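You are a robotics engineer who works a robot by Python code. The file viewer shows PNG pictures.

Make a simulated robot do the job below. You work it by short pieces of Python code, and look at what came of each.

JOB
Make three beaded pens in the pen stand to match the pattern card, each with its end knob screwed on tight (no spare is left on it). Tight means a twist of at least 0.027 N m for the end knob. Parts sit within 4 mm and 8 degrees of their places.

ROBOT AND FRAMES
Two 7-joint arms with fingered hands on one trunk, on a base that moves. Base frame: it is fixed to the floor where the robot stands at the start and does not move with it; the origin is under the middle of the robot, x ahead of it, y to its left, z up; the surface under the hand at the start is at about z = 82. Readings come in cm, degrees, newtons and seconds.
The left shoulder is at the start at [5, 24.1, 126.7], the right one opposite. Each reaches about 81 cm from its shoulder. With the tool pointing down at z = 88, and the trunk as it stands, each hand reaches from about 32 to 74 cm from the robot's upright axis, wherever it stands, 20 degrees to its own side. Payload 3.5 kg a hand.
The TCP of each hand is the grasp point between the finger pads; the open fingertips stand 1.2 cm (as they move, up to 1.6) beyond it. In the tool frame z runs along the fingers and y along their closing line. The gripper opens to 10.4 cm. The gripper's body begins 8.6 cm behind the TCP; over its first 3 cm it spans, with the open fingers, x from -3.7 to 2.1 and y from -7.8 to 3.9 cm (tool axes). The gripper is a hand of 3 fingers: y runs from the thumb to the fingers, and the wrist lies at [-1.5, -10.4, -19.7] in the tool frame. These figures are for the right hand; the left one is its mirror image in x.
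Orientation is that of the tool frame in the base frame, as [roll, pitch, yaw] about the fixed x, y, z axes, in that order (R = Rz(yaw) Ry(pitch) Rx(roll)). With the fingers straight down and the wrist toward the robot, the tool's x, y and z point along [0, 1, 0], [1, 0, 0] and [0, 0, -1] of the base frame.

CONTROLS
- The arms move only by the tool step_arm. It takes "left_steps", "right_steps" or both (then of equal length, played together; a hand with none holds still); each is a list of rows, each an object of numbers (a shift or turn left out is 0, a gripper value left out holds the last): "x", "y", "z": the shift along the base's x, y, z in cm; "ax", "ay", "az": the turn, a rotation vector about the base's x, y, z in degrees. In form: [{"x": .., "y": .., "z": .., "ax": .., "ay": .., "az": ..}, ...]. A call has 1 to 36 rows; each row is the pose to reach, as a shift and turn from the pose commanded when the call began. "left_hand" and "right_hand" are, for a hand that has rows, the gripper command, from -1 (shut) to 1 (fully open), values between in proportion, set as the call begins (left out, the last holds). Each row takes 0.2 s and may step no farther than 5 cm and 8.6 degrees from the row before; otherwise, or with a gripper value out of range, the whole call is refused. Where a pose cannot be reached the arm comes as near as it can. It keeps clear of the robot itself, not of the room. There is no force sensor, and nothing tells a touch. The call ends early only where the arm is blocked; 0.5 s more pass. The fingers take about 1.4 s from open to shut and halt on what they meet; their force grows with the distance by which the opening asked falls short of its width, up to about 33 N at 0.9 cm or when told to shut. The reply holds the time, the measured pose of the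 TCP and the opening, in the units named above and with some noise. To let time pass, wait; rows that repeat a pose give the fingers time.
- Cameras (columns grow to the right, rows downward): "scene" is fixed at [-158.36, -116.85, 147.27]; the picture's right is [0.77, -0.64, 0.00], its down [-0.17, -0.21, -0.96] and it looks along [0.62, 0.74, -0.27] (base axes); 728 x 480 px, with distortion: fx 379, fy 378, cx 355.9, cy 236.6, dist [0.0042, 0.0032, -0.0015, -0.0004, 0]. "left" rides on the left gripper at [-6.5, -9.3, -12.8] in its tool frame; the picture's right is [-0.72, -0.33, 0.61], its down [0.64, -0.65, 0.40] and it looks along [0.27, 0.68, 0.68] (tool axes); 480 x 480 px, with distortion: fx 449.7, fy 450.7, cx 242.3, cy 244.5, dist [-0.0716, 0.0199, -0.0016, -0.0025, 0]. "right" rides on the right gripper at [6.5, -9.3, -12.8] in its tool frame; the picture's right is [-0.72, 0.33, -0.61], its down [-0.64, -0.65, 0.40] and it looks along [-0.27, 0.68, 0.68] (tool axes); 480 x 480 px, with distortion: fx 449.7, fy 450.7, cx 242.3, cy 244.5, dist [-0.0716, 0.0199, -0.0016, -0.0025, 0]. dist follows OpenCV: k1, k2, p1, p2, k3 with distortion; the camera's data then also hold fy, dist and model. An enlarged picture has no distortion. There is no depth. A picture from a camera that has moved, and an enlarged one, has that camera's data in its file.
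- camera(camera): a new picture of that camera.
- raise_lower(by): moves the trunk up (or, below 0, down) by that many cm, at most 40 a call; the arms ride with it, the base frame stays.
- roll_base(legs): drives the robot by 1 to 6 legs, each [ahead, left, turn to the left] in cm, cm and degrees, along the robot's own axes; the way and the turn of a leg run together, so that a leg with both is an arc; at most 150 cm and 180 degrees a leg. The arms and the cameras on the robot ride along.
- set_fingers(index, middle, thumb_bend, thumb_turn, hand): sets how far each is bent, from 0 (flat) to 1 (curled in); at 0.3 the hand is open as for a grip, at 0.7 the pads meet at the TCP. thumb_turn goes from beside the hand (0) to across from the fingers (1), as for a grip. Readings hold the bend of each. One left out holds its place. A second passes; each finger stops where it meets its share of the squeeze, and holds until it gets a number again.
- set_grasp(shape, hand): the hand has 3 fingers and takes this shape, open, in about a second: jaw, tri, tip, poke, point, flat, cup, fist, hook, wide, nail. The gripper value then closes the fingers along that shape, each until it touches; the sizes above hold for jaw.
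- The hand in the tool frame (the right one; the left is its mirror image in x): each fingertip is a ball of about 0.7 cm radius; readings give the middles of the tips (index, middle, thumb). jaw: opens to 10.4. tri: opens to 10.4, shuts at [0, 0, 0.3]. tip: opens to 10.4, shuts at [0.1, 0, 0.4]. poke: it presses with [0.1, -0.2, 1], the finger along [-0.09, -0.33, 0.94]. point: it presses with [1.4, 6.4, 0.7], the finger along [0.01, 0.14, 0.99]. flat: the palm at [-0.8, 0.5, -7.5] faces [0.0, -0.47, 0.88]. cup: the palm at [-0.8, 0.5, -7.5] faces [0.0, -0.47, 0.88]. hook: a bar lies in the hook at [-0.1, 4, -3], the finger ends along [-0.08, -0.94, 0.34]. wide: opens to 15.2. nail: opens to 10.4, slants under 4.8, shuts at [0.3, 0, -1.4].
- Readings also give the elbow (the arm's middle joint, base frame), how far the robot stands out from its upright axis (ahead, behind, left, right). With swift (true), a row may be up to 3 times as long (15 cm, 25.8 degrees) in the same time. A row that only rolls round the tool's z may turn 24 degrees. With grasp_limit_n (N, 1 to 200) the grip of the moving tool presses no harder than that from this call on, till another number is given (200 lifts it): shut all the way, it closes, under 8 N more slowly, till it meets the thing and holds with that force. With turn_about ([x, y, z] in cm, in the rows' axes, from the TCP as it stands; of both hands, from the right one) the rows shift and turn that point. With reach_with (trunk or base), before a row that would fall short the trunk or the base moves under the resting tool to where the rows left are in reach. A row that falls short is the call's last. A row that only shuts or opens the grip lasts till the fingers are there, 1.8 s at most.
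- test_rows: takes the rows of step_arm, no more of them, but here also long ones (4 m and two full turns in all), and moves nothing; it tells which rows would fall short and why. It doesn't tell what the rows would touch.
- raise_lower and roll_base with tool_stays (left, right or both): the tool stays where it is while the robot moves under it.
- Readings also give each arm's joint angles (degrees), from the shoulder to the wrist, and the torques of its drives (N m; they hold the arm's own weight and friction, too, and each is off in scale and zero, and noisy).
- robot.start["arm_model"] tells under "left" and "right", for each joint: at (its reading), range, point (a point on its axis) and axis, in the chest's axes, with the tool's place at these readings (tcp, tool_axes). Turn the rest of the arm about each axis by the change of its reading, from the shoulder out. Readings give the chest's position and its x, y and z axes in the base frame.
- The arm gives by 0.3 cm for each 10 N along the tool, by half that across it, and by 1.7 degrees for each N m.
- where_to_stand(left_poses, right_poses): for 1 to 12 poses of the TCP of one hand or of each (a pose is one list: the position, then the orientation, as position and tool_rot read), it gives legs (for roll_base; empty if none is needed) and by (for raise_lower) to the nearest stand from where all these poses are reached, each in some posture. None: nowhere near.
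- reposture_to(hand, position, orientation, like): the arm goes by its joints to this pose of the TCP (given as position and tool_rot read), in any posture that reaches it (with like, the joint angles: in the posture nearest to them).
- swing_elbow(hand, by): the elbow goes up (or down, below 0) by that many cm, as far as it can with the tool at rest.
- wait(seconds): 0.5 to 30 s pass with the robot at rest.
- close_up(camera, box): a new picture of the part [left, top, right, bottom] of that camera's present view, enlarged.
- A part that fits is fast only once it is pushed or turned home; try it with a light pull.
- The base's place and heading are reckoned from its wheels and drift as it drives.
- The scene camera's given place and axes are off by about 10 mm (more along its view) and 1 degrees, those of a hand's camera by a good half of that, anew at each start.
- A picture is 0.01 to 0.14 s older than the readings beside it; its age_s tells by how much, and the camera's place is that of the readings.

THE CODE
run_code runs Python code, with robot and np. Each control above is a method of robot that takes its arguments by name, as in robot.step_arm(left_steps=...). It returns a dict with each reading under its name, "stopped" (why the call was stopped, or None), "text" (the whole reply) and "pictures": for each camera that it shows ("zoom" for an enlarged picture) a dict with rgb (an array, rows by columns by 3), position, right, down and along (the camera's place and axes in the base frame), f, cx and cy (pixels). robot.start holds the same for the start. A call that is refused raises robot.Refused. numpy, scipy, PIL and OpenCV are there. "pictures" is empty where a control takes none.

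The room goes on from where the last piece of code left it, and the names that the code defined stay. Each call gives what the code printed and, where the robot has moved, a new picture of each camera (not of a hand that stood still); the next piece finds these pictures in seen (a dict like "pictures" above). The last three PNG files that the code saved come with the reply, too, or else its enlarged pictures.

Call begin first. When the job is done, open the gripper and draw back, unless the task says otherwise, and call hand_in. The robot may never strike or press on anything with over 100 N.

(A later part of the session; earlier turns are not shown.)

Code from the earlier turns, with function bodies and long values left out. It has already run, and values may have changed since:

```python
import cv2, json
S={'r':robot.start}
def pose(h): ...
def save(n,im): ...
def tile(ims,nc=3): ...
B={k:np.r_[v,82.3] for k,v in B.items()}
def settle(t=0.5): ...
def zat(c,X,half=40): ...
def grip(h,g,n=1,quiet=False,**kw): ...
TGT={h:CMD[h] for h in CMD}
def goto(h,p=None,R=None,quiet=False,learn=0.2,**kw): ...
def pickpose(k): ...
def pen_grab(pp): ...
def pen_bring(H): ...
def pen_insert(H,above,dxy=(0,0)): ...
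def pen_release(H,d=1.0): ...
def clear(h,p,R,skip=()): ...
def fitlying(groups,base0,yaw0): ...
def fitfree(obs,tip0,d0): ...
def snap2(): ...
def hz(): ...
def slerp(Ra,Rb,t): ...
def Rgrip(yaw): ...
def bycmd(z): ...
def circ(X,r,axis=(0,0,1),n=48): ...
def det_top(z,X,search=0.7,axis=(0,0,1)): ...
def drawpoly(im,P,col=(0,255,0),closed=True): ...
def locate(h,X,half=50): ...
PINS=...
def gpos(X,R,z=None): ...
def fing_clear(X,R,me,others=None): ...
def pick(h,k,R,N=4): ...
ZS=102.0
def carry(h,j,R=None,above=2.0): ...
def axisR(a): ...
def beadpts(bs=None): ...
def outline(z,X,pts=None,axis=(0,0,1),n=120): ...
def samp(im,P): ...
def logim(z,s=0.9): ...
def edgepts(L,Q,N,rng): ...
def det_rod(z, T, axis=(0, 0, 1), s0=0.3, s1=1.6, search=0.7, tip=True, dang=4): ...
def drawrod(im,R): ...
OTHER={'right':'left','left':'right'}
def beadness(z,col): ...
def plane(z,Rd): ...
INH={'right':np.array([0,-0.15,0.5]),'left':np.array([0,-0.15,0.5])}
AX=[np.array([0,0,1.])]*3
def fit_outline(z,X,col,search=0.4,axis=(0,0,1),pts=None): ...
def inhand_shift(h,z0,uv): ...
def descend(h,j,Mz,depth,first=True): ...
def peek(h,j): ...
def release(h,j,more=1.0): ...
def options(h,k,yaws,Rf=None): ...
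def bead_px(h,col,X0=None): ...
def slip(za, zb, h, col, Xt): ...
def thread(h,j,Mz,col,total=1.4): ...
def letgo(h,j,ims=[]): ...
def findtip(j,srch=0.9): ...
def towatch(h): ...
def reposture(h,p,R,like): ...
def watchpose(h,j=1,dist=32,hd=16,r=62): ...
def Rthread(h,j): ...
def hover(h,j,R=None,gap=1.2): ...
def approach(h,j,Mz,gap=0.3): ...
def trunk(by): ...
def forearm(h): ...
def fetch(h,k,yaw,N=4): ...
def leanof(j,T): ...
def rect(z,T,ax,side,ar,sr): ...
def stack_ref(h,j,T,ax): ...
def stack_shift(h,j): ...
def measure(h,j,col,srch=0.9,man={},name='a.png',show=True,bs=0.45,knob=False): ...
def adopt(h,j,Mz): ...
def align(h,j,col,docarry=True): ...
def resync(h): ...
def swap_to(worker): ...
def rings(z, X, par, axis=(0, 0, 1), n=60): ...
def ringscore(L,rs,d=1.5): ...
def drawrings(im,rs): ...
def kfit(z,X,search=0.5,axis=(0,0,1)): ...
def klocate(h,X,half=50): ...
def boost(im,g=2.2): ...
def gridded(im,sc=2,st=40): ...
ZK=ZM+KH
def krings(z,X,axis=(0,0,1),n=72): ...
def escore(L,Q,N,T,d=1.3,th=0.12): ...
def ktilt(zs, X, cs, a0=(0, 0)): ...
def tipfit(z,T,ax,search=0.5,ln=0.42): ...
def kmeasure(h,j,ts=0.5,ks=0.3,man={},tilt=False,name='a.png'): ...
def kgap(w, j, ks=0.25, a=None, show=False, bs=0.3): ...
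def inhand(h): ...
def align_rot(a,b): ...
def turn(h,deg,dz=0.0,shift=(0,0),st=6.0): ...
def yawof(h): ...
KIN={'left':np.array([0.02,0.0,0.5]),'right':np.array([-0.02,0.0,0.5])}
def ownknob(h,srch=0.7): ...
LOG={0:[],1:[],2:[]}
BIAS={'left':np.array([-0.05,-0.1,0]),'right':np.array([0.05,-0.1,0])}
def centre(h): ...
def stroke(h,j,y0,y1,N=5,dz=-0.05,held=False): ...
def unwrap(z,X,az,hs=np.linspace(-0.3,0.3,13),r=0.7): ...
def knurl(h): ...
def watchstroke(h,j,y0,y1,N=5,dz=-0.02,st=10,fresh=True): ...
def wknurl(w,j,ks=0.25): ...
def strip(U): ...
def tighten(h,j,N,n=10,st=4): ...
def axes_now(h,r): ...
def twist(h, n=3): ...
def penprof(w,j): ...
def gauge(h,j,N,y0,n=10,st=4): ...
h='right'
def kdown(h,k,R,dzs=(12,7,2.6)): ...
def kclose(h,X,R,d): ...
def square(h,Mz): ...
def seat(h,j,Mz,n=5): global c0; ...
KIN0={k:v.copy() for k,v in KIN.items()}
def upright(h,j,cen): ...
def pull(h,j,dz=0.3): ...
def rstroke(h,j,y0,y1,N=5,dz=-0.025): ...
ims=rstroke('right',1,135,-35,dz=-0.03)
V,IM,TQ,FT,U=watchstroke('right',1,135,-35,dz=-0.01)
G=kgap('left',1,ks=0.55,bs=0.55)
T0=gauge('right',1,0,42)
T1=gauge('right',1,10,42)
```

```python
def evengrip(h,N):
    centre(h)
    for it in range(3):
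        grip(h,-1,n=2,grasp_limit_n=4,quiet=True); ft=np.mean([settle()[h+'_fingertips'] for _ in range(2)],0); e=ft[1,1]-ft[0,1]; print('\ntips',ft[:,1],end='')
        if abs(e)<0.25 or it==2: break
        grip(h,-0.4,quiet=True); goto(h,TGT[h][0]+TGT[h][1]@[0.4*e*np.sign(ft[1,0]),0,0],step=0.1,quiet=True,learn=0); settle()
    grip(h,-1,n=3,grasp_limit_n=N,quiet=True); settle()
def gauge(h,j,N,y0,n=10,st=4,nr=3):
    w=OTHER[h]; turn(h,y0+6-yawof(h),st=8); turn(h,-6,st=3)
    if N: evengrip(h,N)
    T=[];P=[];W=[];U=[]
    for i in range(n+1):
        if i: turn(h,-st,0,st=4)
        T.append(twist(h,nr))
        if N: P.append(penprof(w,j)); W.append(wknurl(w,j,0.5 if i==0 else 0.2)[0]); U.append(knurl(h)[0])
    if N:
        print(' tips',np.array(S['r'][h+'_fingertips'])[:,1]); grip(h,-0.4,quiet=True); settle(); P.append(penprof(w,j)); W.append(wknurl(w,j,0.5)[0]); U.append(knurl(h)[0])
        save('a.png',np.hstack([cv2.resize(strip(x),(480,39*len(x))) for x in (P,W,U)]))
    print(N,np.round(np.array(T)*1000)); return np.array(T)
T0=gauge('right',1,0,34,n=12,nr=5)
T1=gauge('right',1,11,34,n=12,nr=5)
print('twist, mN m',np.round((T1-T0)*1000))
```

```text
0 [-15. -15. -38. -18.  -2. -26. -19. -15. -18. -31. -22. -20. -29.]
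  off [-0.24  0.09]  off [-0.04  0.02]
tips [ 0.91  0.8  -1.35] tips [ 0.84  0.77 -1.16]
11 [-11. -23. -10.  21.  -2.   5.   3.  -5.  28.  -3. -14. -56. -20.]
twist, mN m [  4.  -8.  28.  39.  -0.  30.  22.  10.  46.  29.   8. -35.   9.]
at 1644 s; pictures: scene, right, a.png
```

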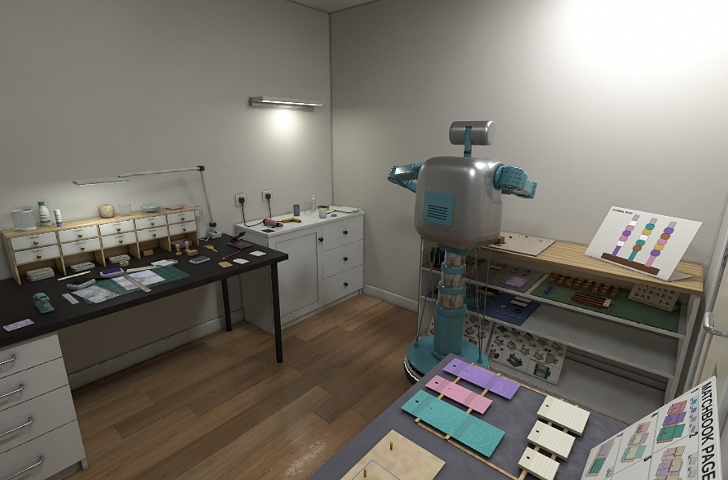

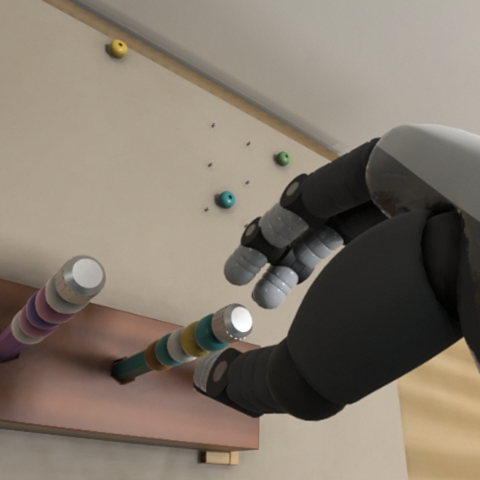

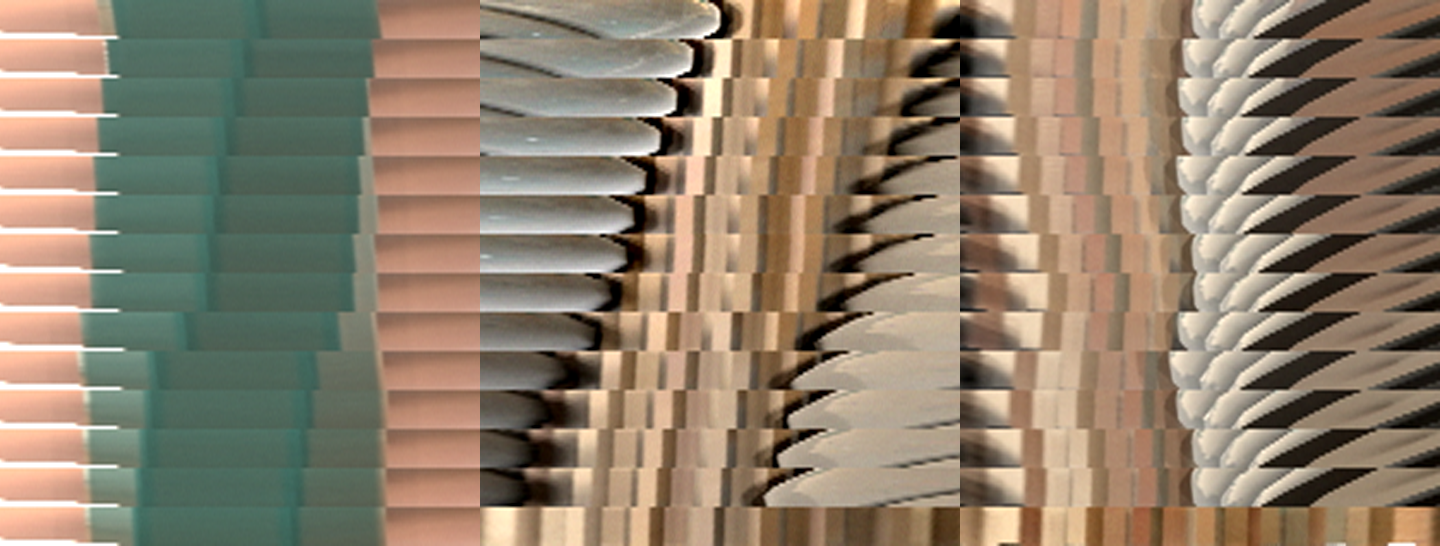

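```python
goto(h,np.r_[TGT[h][0][:2],ZS+0.5],step=1.2,quiet=True)
goto(h,[52,-6,103],Rgrip(15),quiet=True)
trunk(-8)
print([p for p in PINS if np.linalg.norm(np.array(p)-B['n3'][:2])<5])
options('right','n3',[-20,-10,0,10,20,30,40,50,60])
```

```text
None [3.67, 0.13, 123.83] [0.9947, 0.0042, -0.103] [-0.18, 0.05, 0.0]
right [ 0.   -0.23  0.02] [ 0.14  0.24 -0.1 ] [92.2, 31.8, -88.4, 110.1, 50.3, -73.9, 68.7] [32.73, -37.63, 121.9]
left [-0.02 -0.01 -0.01] [ 0.04  0.14 -0.26] [10.5, 87.8, -34.7, 112.3, 163.9, -36.1, -33.1] [7.84, 54.49, 121.1]
[array([ 69.28, -10.01]), array([74.18, -9.11]), array([ 70.08, -14.3 ])]
n3 -20 {'rod': (12.6, 2.0, 2.0), 'stand': (14.0, 0.0), 'wall': (6.7, 9.0)} (-0.45, 8.43) right hand would fall short: row 3 (row 3: the arm is stretched; short
n3 -10 {'rod': (12.4, 0.0, 2.0), 'stand': (12.9, 0.0), 'wall': (6.5, 9.0)} (-0.22, 8.18) every row is in reach
n3 0 {'rod': (11.9, 0.0, 2.0), 'stand': (12.5, 0.0), 'wall': (6.4, 9.0)} (0.0, 7.9) every row is in reach
n3 10 {'rod': (12.3, 0.0, 2.0), 'stand': (12.7, 0.0), 'wall': (6.3, 9.0)} (0.23, 7.45) every row is in reach
n3 20 {'rod': (13.3, 0.0, 2.0), 'stand': (13.6, 0.0), 'wall': (6.4, 9.0)} (0.44, 7.04) every row is in reach
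n3 30 {'rod': (15.0, 0.0, 2.0), 'stand': (14.9, 0.0), 'wall': (6.6, 9.0)} (0.65, 6.7) right hand would fall short: row 3 (row 3: the arm is stretched; short
n3 40 {'rod': (17.0, 0.0, 2.0), 'stand': (16.7, 0.0), 'wall': (6.8, 9.0)} (0.85, 6.45) right hand would fall short: row 3 (row 3: the arm is stretched; short
n3 50 {'rod': (19.3, 0.0, 2.0), 'stand': (18.7, 0.0), 'wall': (7.2, 9.0)} (0.72, 6.29) right hand would fall short: row 3 (row 3: the arm is stretched; short
n3 60 {'rod': (21.7, 0.0, 2.0), 'stand': (20.7, 0.0), 'wall': (7.6, 9.0)} (0.49, 6.25) right hand would fall short: row 3 (row 3: the arm is stretched; short
at 1649 s; pictures: scene, right
```

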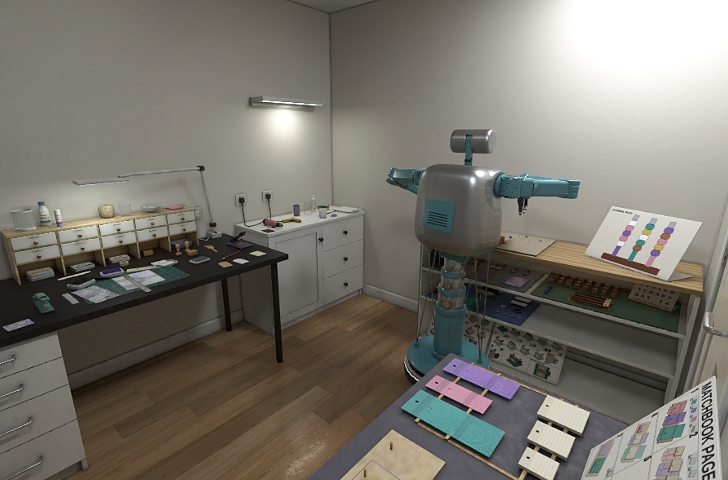

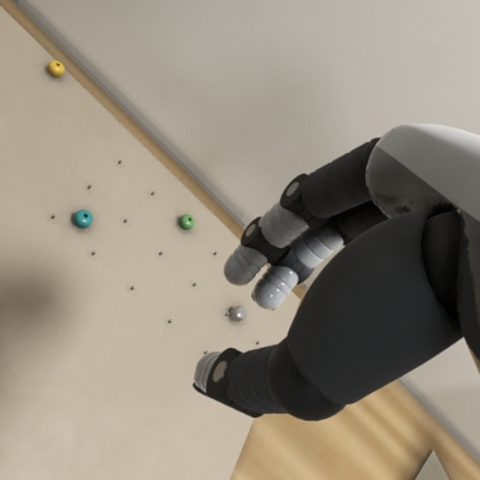

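```python
R=Rgrip(18); kdown('right','n3',R,dzs=(12,7,3.2))
```

```text
right at [ 70.37 -11.23 102.25] e [-0.14 -0.45 -0.25] [0.29 0.41 0.  ] off [-0.31 -0.19 -0.1 ] gap 3.15 q [91.3, 16.1, -83.3, 50.5, 70.4, -53.3, 20.5]
24.4 {'rod': (16.5, 0.0, 2.0), 'stand': (23.1, 0.0), 'wall': (6.3, 9.0), 'mat': (17.8, 7.0)} [35.22, -28.08, 118.19]
22.1 {'rod': (14.3, 0.0, 2.0), 'stand': (19.0, 0.0), 'wall': (6.4, 9.0), 'mat': (13.0, 7.0)} [35.14, -26.91, 115.63]
20.4 {'rod': (13.2, 0.0, 2.0), 'stand': (15.8, 0.0), 'wall': (6.5, 9.0), 'mat': (9.3, 7.0)} [34.5, -24.91, 113.88]
locate [ 70.42 -10.72  83.62] [ 70.3  -10.88  83.62] score 0.69 0.53
left [36.22, 25.45, 99.72] [-179.7, 62.0, 74.0] gap 0.57 q [10.5, 88.0, -34.7, 112.4, 164.2, -36.0, -33.2]
right [70.41, -10.91, 87.35] [177.0, 0.2, 108.0] gap 2.58 q [76.8, 7.4, -83.9, 32.2, 68.3, -36.4, 12.6]
at 1655 s; pictures: scene, right, a.png
```

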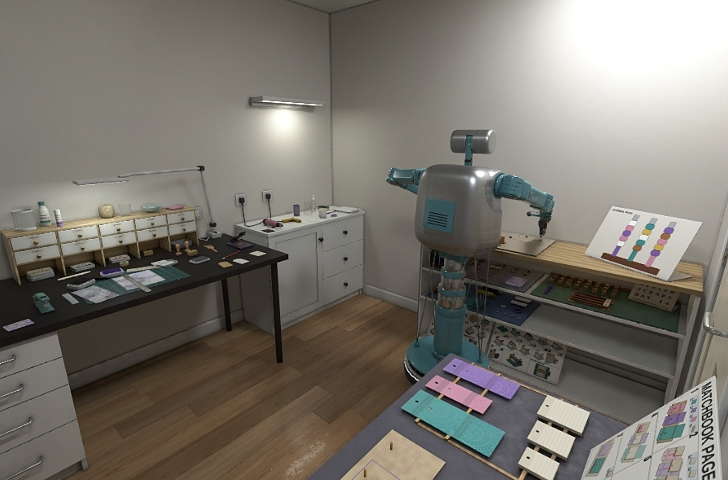

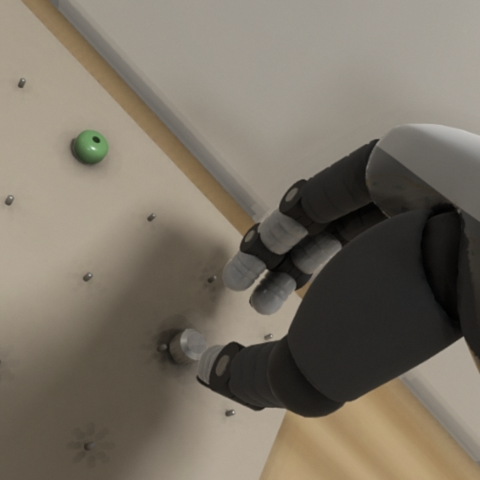

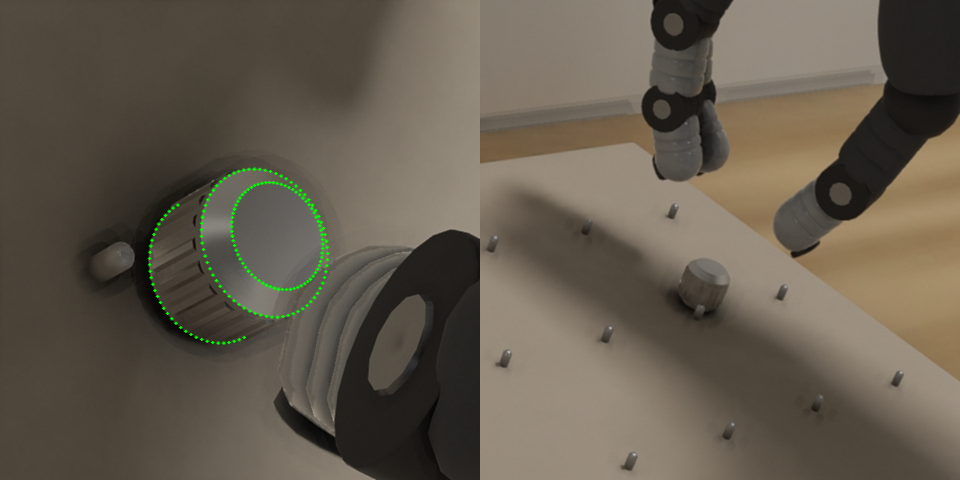

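```python
X=B['n3']; p=gpos(X,R)
goto(h,p+[0,0,1.2],step=1); goto(h,p+[0,0,0.15],step=0.3); settle()
X,s,im=klocate(h,X,60); d=R.T@(np.r_[X[:2],ZK]-TGT[h][0]); print(d, pose(h)[0]-TGT[h][0])
zw=zat('left',X+[0,0,0.5],25)
save('a.png',tile([im,zw['rgb']],2))
```

```text
right at [ 70.31 -10.72  85.24] e [-0.13  0.03 -0.02] [-0.13  0.06  0.1 ] off [-0.35 -0.24 -0.12] gap 2.58 q [74.9, 2.7, -81.4, 22.5, 71.6, -33.5, 4.7]
right at [ 70.19 -10.72  84.28] e [-0.25  0.03  0.07] [-0.1  -0.03  0.  ] off [-0.4  -0.24 -0.1 ] gap 2.58 q [71.3, -1.6, -57.5, 15.8, 54.5, -34.7, -3.8]
locate [ 70.53 -10.88  83.62] [ 70.08 -10.84  83.62] score 0.68 0.64
[-0.1  -0.11  0.58] [-0.27  0.03  0.07]
at 1658 s; pictures: scene, right, a.png
```

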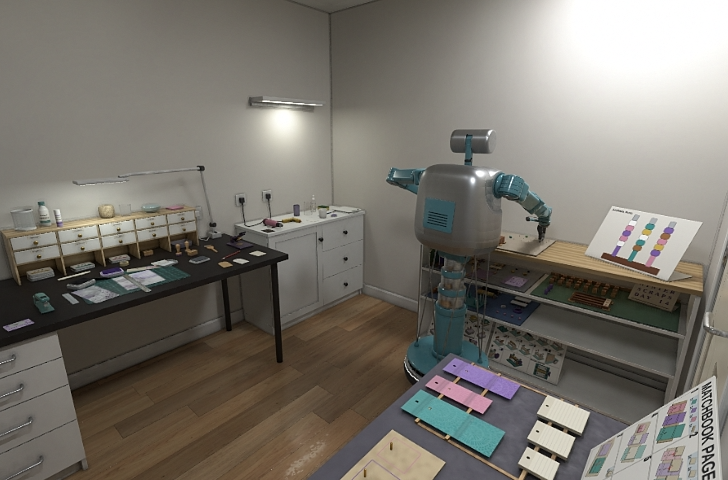

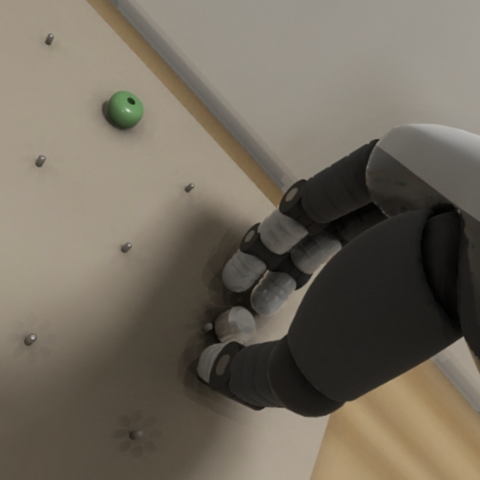

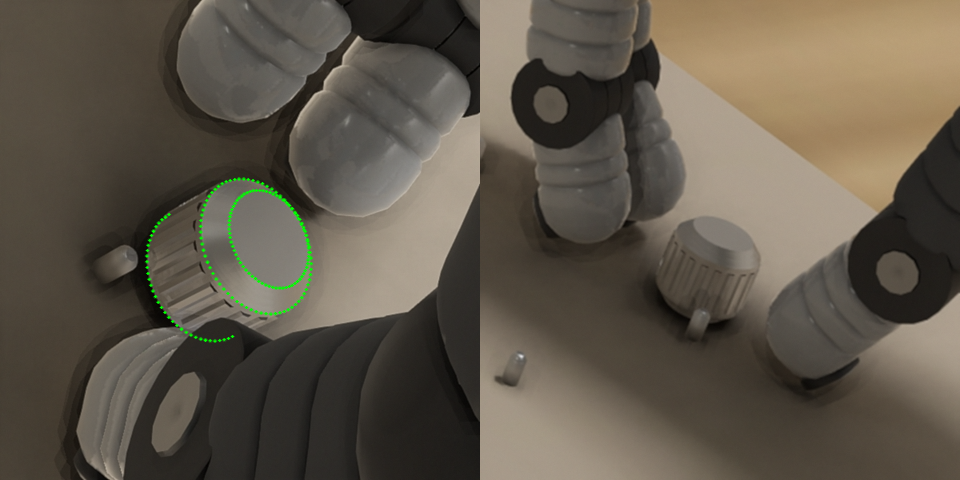

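```python
kclose('right',X,R,np.array([-0.2,-0.05,0]))
```

```text
right at [ 70.28 -11.01  84.21] e [-0.18 -0.06  0.15] [-0.1  -0.03  0.  ] off [-0.4  -0.24 -0.1 ] gap 2.64 q [72.4, -3.3, -56.1, 11.2, 56.6, -33.5, -8.0]
locate [ 70.3  -10.79  83.62] [ 70.38 -10.87  83.62] score 0.79 0.55
[ 0.18 -0.11  0.43]
right -1 gap 0.32 [[0.84, 0.89, 0.31], [-0.71, 0.8, 0.42], [0.02, -1.31, 0.45]] [0.68, 0.69, 0.68, 1.0]
[[0.87, 0.94, 0.42], [-0.86, 0.69, 0.39], [0.08, -1.25, 0.28]]
at 1665 s; pictures: scene, right, a.png
```

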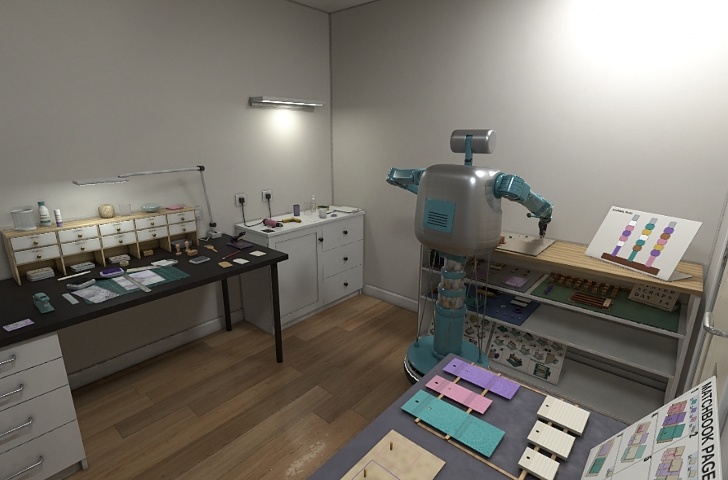

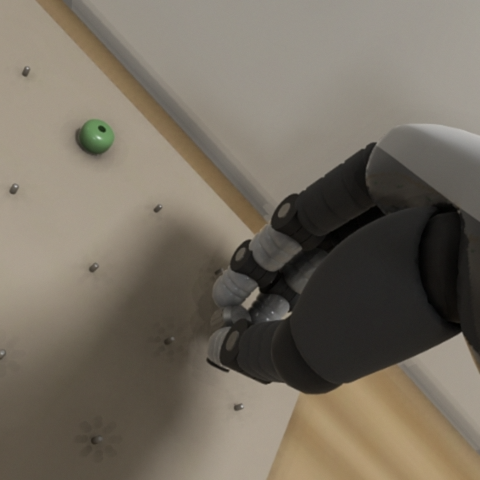

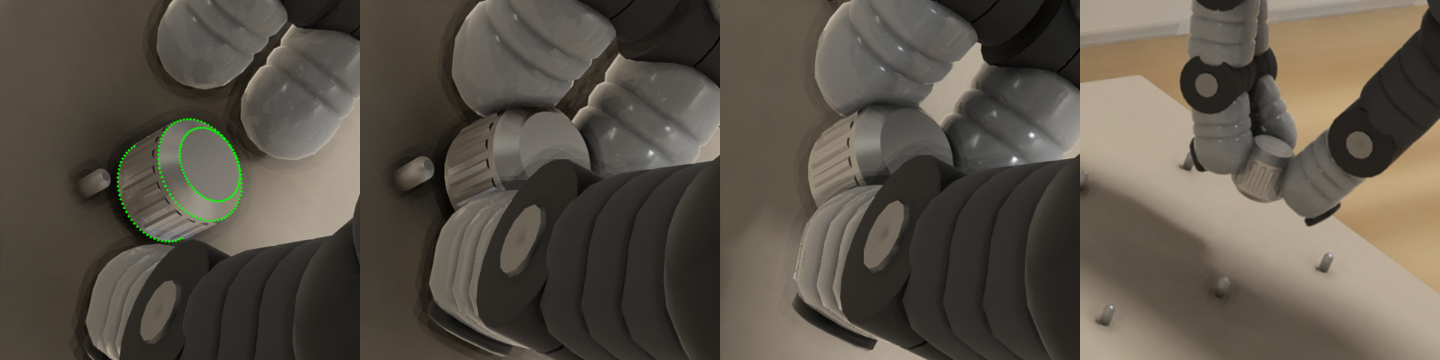

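```python
del B['n3']
goto(h,[66,-9,95],step=2,quiet=True); goto(h,[54,-4,103],step=3,quiet=True)
trunk(8)
INH['right']=np.array([0.05,-0.1,0.6]); j=2
hover('right',2,gap=2.4); print(yawof(h))
Mz=kmeasure('right',2,ts=0.6,ks=0.35,tilt=True)
```

```text
None [1.92, -0.01, 131.73] [0.9984, 0.0042, -0.0556] [-0.18, 0.05, 0.0]
right [-0.12  0.    0.13] [-0.06 -0.13  0.  ] [62.1, 21.9, -66.5, 95.8, 32.7, -74.6, 47.8] [29.58, -32.36, 117.66]
left [ 0.03  0.07 -0.  ] [ 0.04  0.14 -0.26] [11.3, 72.1, -39.3, 98.3, 151.3, -40.6, -32.4] [7.51, 52.3, 120.85]
[57.1, 11.6, -71.7, 103.6, 21.9, -85.9, 59.6]
18.539946254686463
tip [45.82  4.3  97.78] lean [1.37 1.36] | in hand [-0.01  0.09  0.65] tilt [-2.  0.] | lat mm [-0.58  0.03] gap 2.44 | tip 0.71/0.74 0.70/0.76 knob 0.74/0.79 0.56/0.56
at 1673 s; pictures: scene, right, a.png
```

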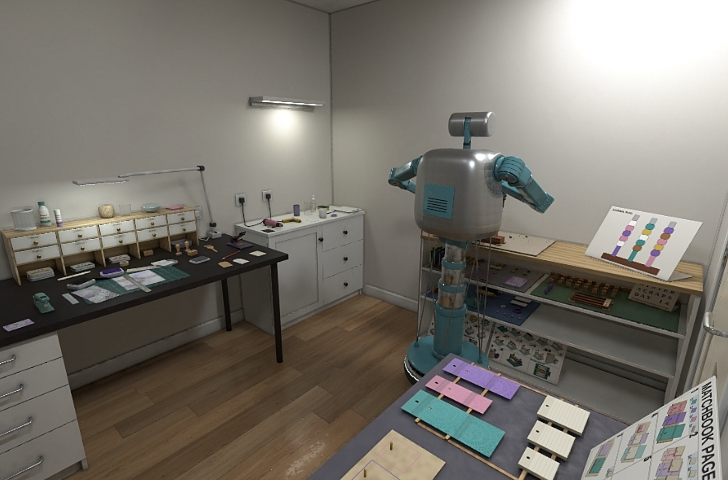

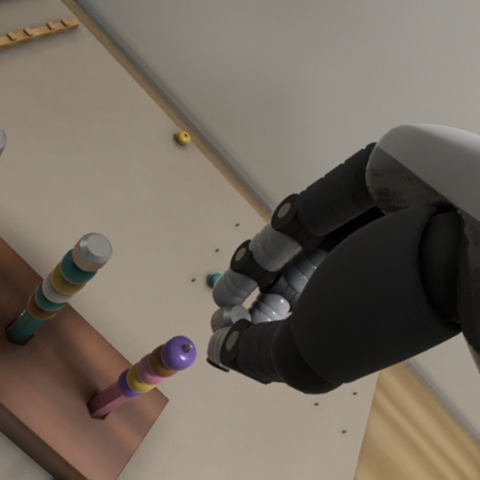

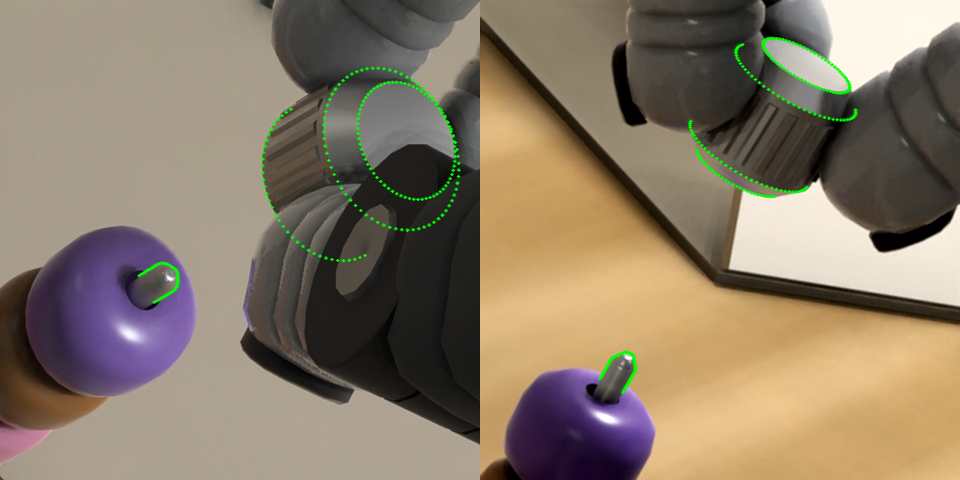

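```python
for sg in (-1,1):
    rows=[{'z':-2.5,'az':sg*8.0*(i+1)} for i in range(20)]
    print(robot.test_rows(right_steps=rows)['text'][:160]); print()
adopt(h,j,Mz); square(h,Mz); Mz=kmeasure(h,j,ts=0.3,ks=0.3,tilt=True,name='b.png')
approach(h,j,Mz); Mz=kmeasure(h,j,ts=0.25,ks=0.3)
```

```text
right hand would fall short: row 13, 14, 15, 16, 17, 18, 19, 20 (row 13: joint 2, 6 at its end (1 is at the shoulder); short by 0.1 cm and 7.0 degrees; no clear

right hand would fall short: row 17, 18, 19, 20 (row 17: the arm is stretched; short by 0.2 cm and 8.0 degrees; the last pose is in reach with the trunk moved b

tip [45.77  4.41 97.83] lean [1.19 1.77] | in hand [0.14 0.09 0.57] tilt [2. 2.] | lat mm [-0.99 -0.08] gap 2.47 | tip 0.71/0.76 0.75/0.72 knob 0.75/0.75 0.53/0.65
stack [ 0.09  0.44 -0.02] 0.97 tip moved [-0.04  0.   -0.13]
tip [45.77  4.41 97.82] lean [1.19 1.77] | in hand [0.14 0.05 0.51] tilt [2. 2.] | lat mm [-0.34 -0.11] gap 0.37 | tip 0.76/0.55 0.00/0.00 knob 0.76/0.65 0.52/0.64
at 1678 s; pictures: scene, right, b.png, a.png
```

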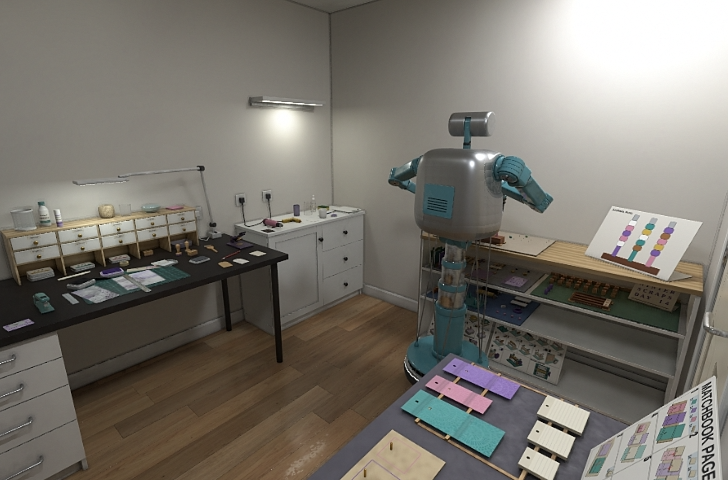

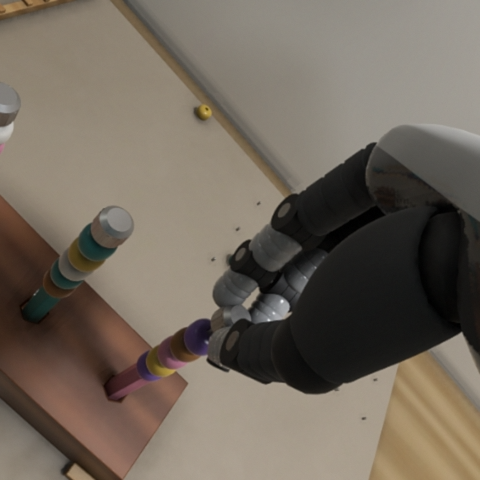

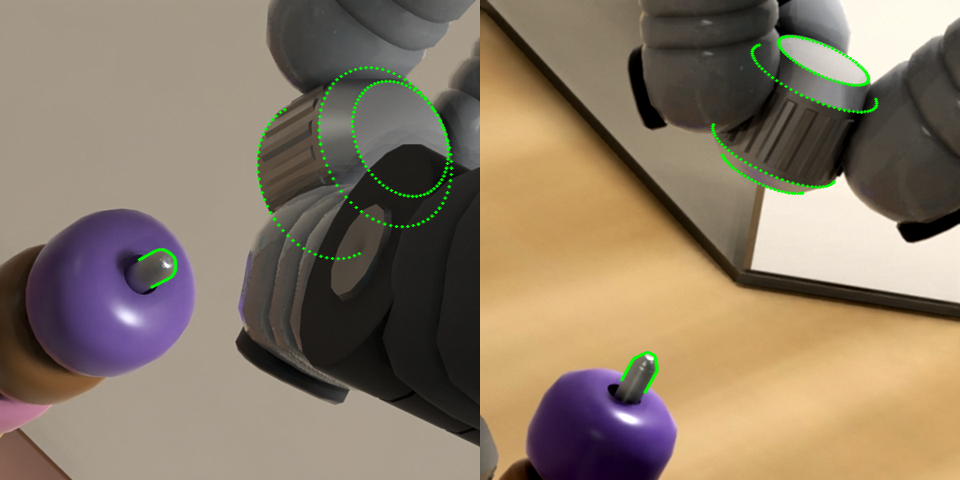

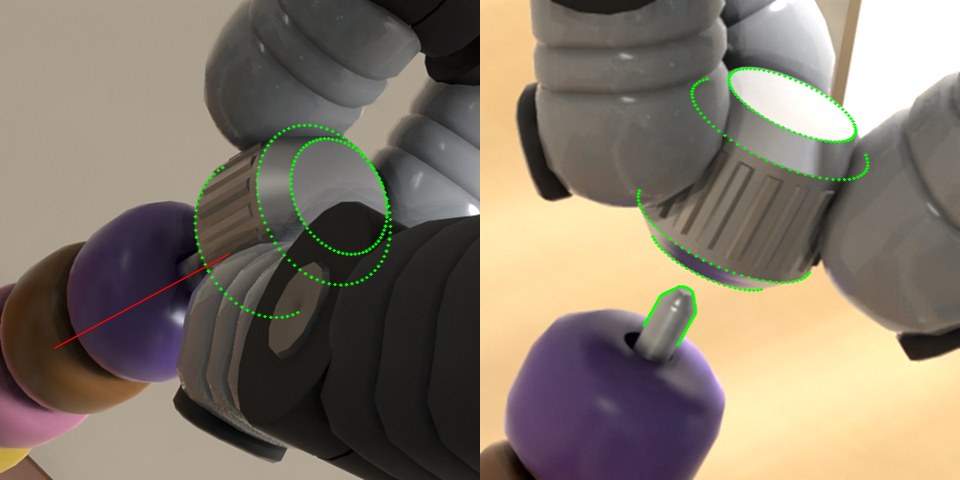

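```python
adopt(h,j,Mz); p=TGT[h][0]
goto(h,p-0.6*Mz['lat']-(Mz['gap']-0.14)*AX[j],step=0.08,quiet=True,learn=0); settle()
Mz=kmeasure(h,j,ts=0.15,ks=0.3,name='b.png')
if np.linalg.norm(Mz['lat'])<0.07: seat(h,j,Mz,n=6)
```

```text
stack [ 0.06  0.29 -0.01] 0.96 tip moved [-0.09 -0.01 -0.75]
tip [45.76  4.41 97.76] lean [1.19 1.77] | in hand [0.13 0.04 0.5 ] tilt [2. 2.] | lat mm [-0.15 -0.19] gap 0.22 | tip 0.50/0.95 0.00/0.00 knob 0.76/0.67 0.52/0.65
0.695 0.066 [45.78  4.41 96.68] 0.48188986915584786 0.7662449479103088 0.5509985685348511
0.478 0.062 [45.78  4.41 96.69] slip [0. 0.] 0.55
0.299 0.052 [45.77  4.4  96.74] slip [-0.  0.] 0.53
0.302 0.05 [45.77  4.4  96.75] slip [-0.  0.] 0.53
at 1682 s; pictures: scene, right, b.png, a.png
```

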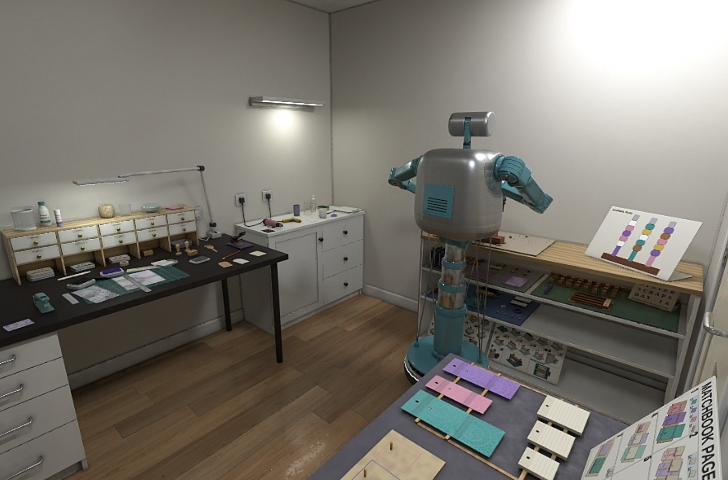

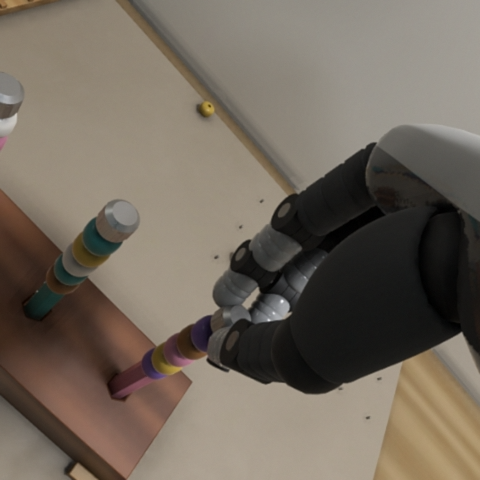

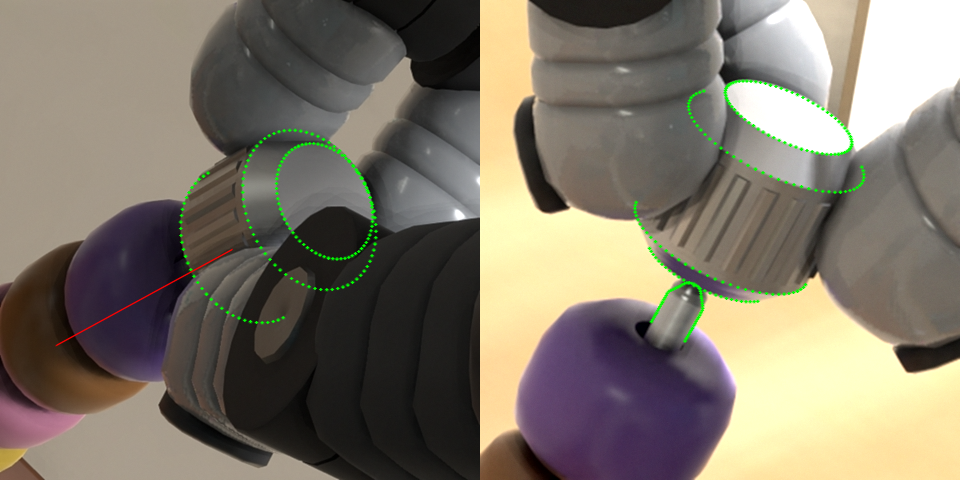

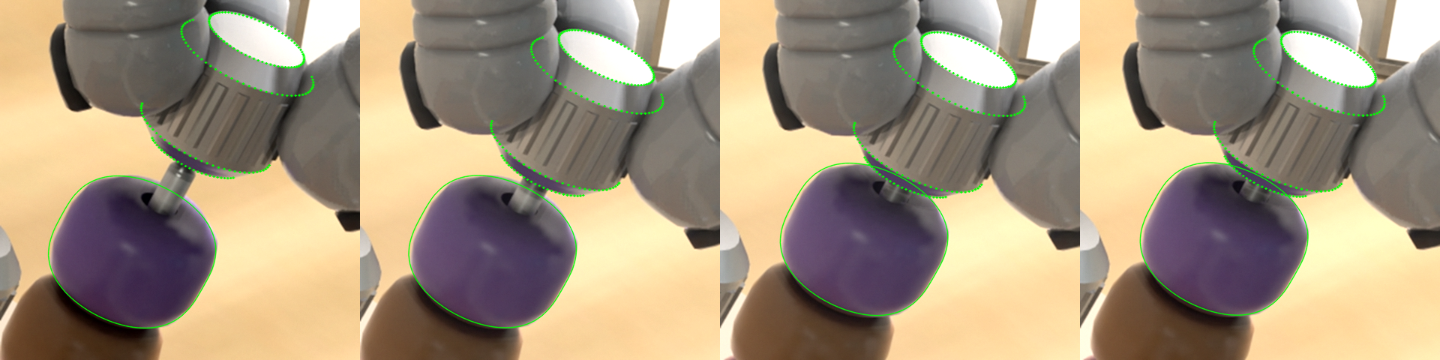

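```python
KIN['right']=np.array([0.1,-0.08,0.55])
upright(h,j,(45.48,3.98))
G=kgap('left',j,ks=0.25); print(G['g'],G['B'])
turn(h,-75,-0.03); print(yawof(h),S['r'][h+'_joint angles'])
save('a.png',tile(pull(h,j)))
```

```text
shift [-0.19 -0.37  0.  ]
0.31361284554071744 [45.59  4.06 96.7 ]
-56.51706149441674 [69.8, -12.1, -87.8, 68.6, 36.9, -115.4, 131.4]
bead stack moved (px) [(10, -12, 1.0), (3, 2, 1.0)]
at 1691 s; pictures: scene, right, a.png
```

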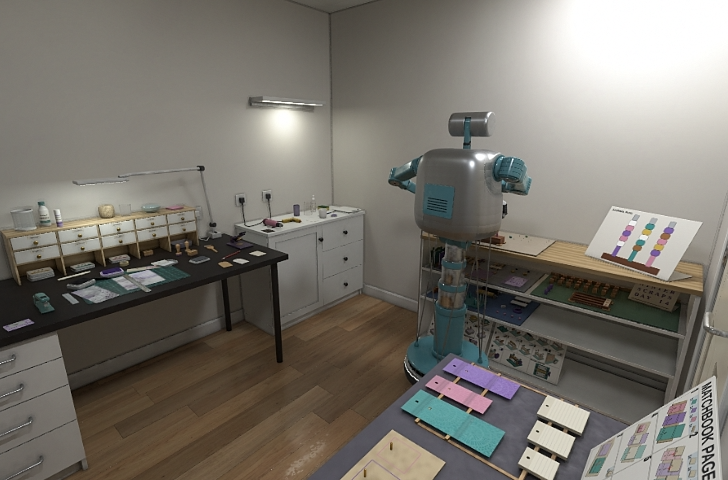

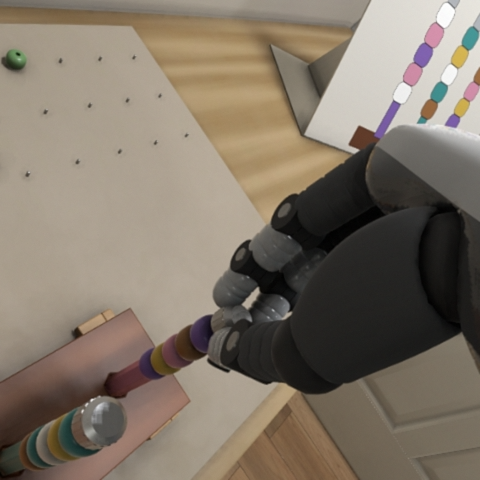

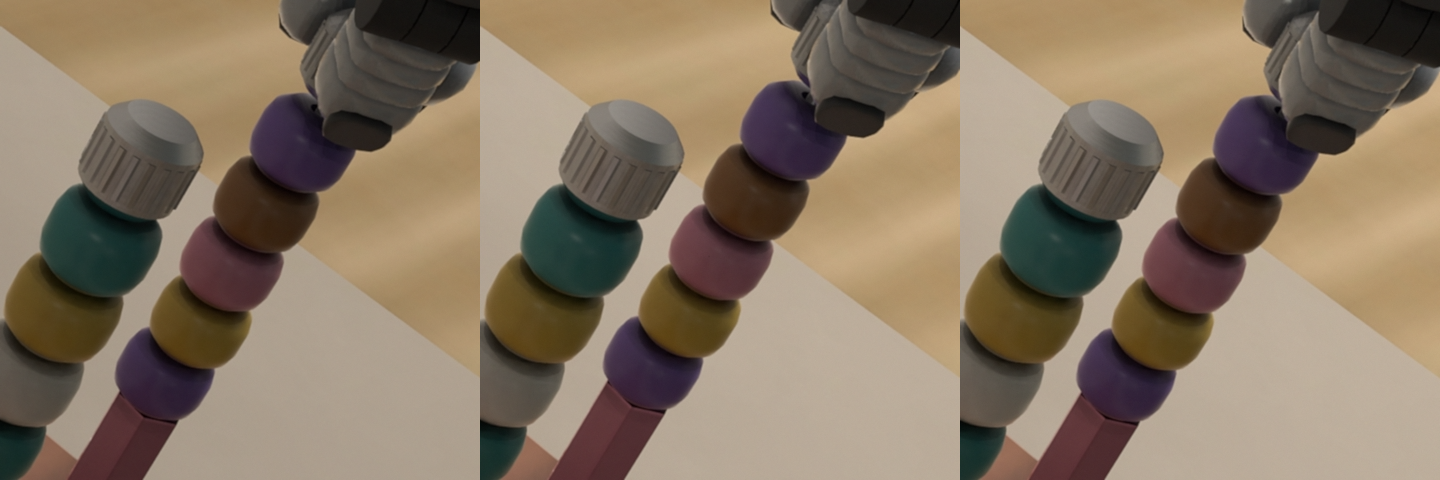

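```python
goto(h,TGT[h][0]+[0,0,0.03],quiet=True,learn=0)
grip(h,-0.4,quiet=True); settle()
p,R=TGT[h]; C=p+R@KIN[h]; KIN['right']=KIN0['right'].copy(); goto(h,np.r_[(C-R@KIN[h])[:2],p[2]],step=0.1,quiet=True,learn=0)
BIAS['right']=np.array([0.08,-0.03,0])
ims=[]
for i in range(4): ims+=rstroke('right',2,125,-45,dz=-0.03)
save('a.png',tile([cv2.resize(i,(360,360)) for i in ims[-8:]],4)); print(LOG[2])
```

```text
off [-0.03 -0.19]  off [-0.11 -0.05]
 tips [ 0.95  0.68 -1.34]->[ 0.95  0.68 -1.27] gap 0.265 lat 0.03 bead [45.57  4.05 96.7 ] knob [45.55  4.03 98.22] sk 0.84 z 98.80
  off [-0.2  -0.02]  off [-0.01 -0.1 ]
 tips [ 1.08  0.98 -1.08]->[ 1.04  0.98 -1.08] gap 0.238 lat 0.05 bead [45.52  4.   96.77] knob [45.48  3.97 98.26] sk 0.89 z 98.77
  off [-0.06 -0.24]  off [-0.02 -0.07]
 tips [ 1.11  0.94 -1.21]->[ 1.11  0.88 -1.15] gap 0.210 lat 0.05 bead [45.57  4.04 96.74] knob [45.53  4.01 98.2 ] sk 0.87 z 98.73
  off [-0.14 -0.17]  off [-0.04 -0.13]
 tips [ 0.99  0.92 -1.14]->[ 0.99  0.92 -1.08] gap 0.183 lat 0.05 bead [45.58  4.05 96.74] knob [45.54  4.02 98.17] sk 0.87 z 98.70
[0.265, 0.238, 0.21, 0.183]
at 1767 s; pictures: scene, right, a.png
```

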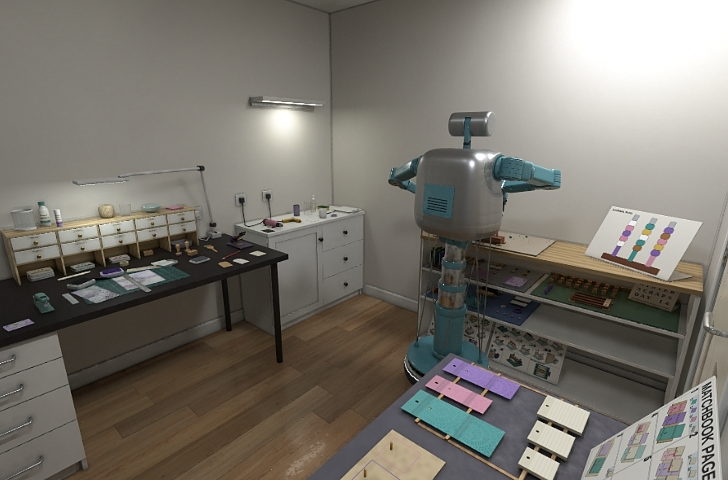

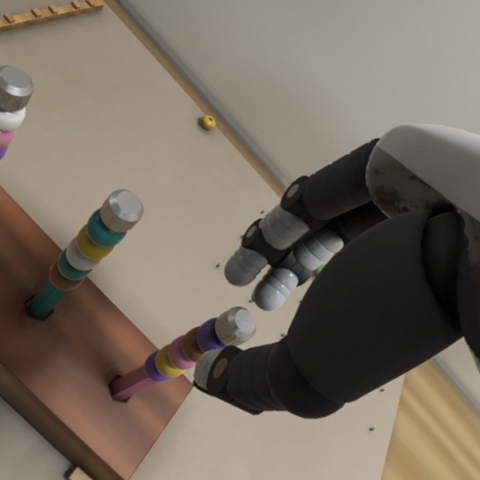

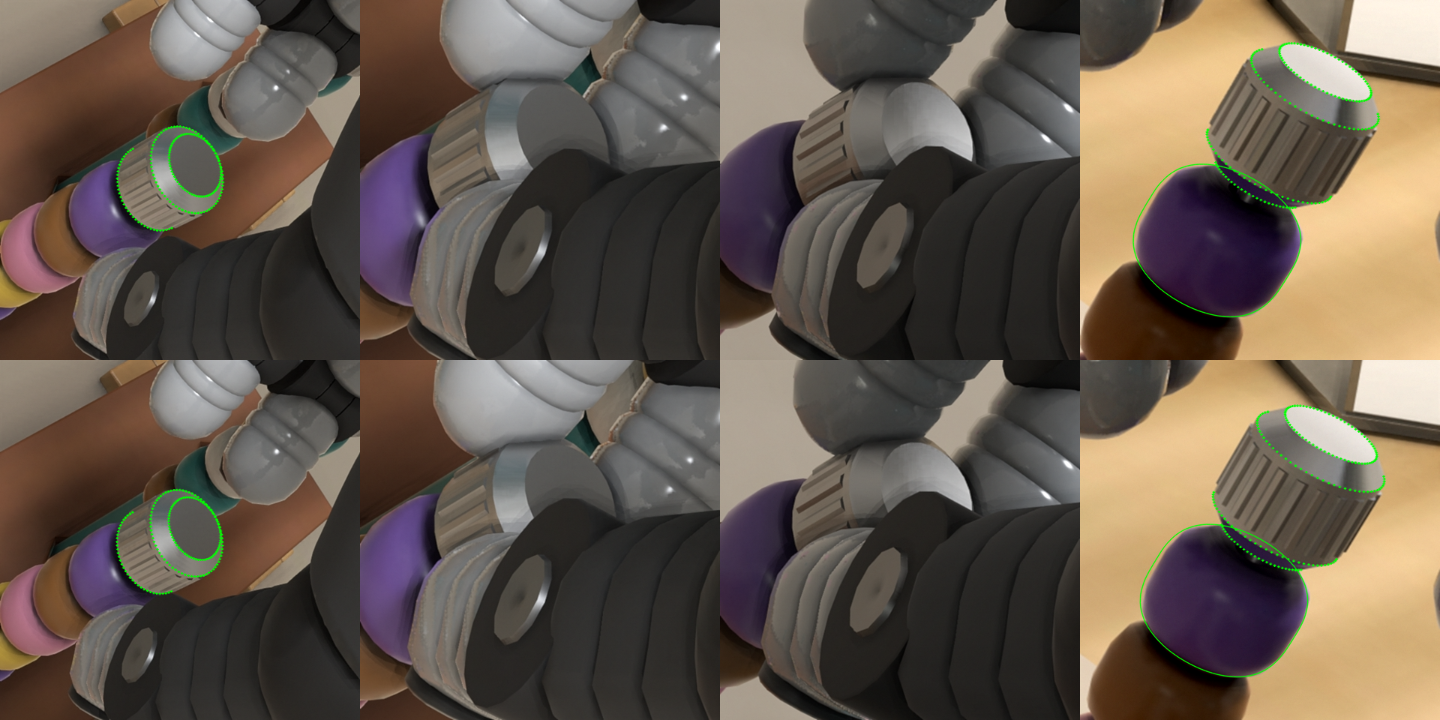

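```python
ims=[]
for i in range(4): ims+=rstroke('right',2,125,-45,dz=-0.028)
print(LOG[2])
V,IM,TQ,FT,U=watchstroke('right',2,125,-45,dz=-0.01)
grip(h,-0.4,quiet=True); settle(); turn(h,65,st=8); G=kgap('left',2,ks=0.55,bs=0.55); print(G['g'])
save('a.png',V); save('b.png',tile([cv2.resize(i,(360,360)) for i in (ims[-1],IM[0],IM[-1],G['im'])],4))
```

```text
off [-0.26 -0.18]  off [ 0.   -0.15]
 tips [ 1.1   0.93 -1.09]->[ 1.1   0.8  -1.09] gap 0.151 lat 0.02 bead [45.68  4.13 96.7 ] knob [45.66  4.12 98.1 ] sk 0.79 z 98.68
  off [-0.36 -0.11]  off [-0.06 -0.06]
 tips [ 1.11  1.06 -1.  ]->[ 1.04  0.89 -1.21] gap 0.120 lat 0.05 bead [45.57  4.04 96.73] knob [45.53  4.01 98.1 ] sk 0.88 z 98.65
  off [-0.08 -0.28]  off [-0.1   0.05]
 tips [ 0.96  1.01 -1.2 ]->[ 0.96  0.86 -1.2 ] gap 0.091 lat 0.06 bead [45.52  4.01 96.74] knob [45.47  3.97 98.08] sk 0.89 z 98.62
  off [-0.03 -0.25]  off [ 0.   -0.07]
 tips [ 1.07  0.92 -1.11]->[ 1.07  1.   -1.14] gap 0.057 lat 0.05 bead [45.57  4.04 96.72] knob [45.52  4.01 98.03] sk 0.89 z 98.59
[0.265, 0.238, 0.21, 0.183, 0.151, 0.12, 0.091, 0.057]
  off [-0.11 -0.26]  off [-0.04  0.01]
tips [ 1.14  0.8  -1.19]
0.05738654197590165
at 1873 s; pictures: scene, a.png, b.png
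```

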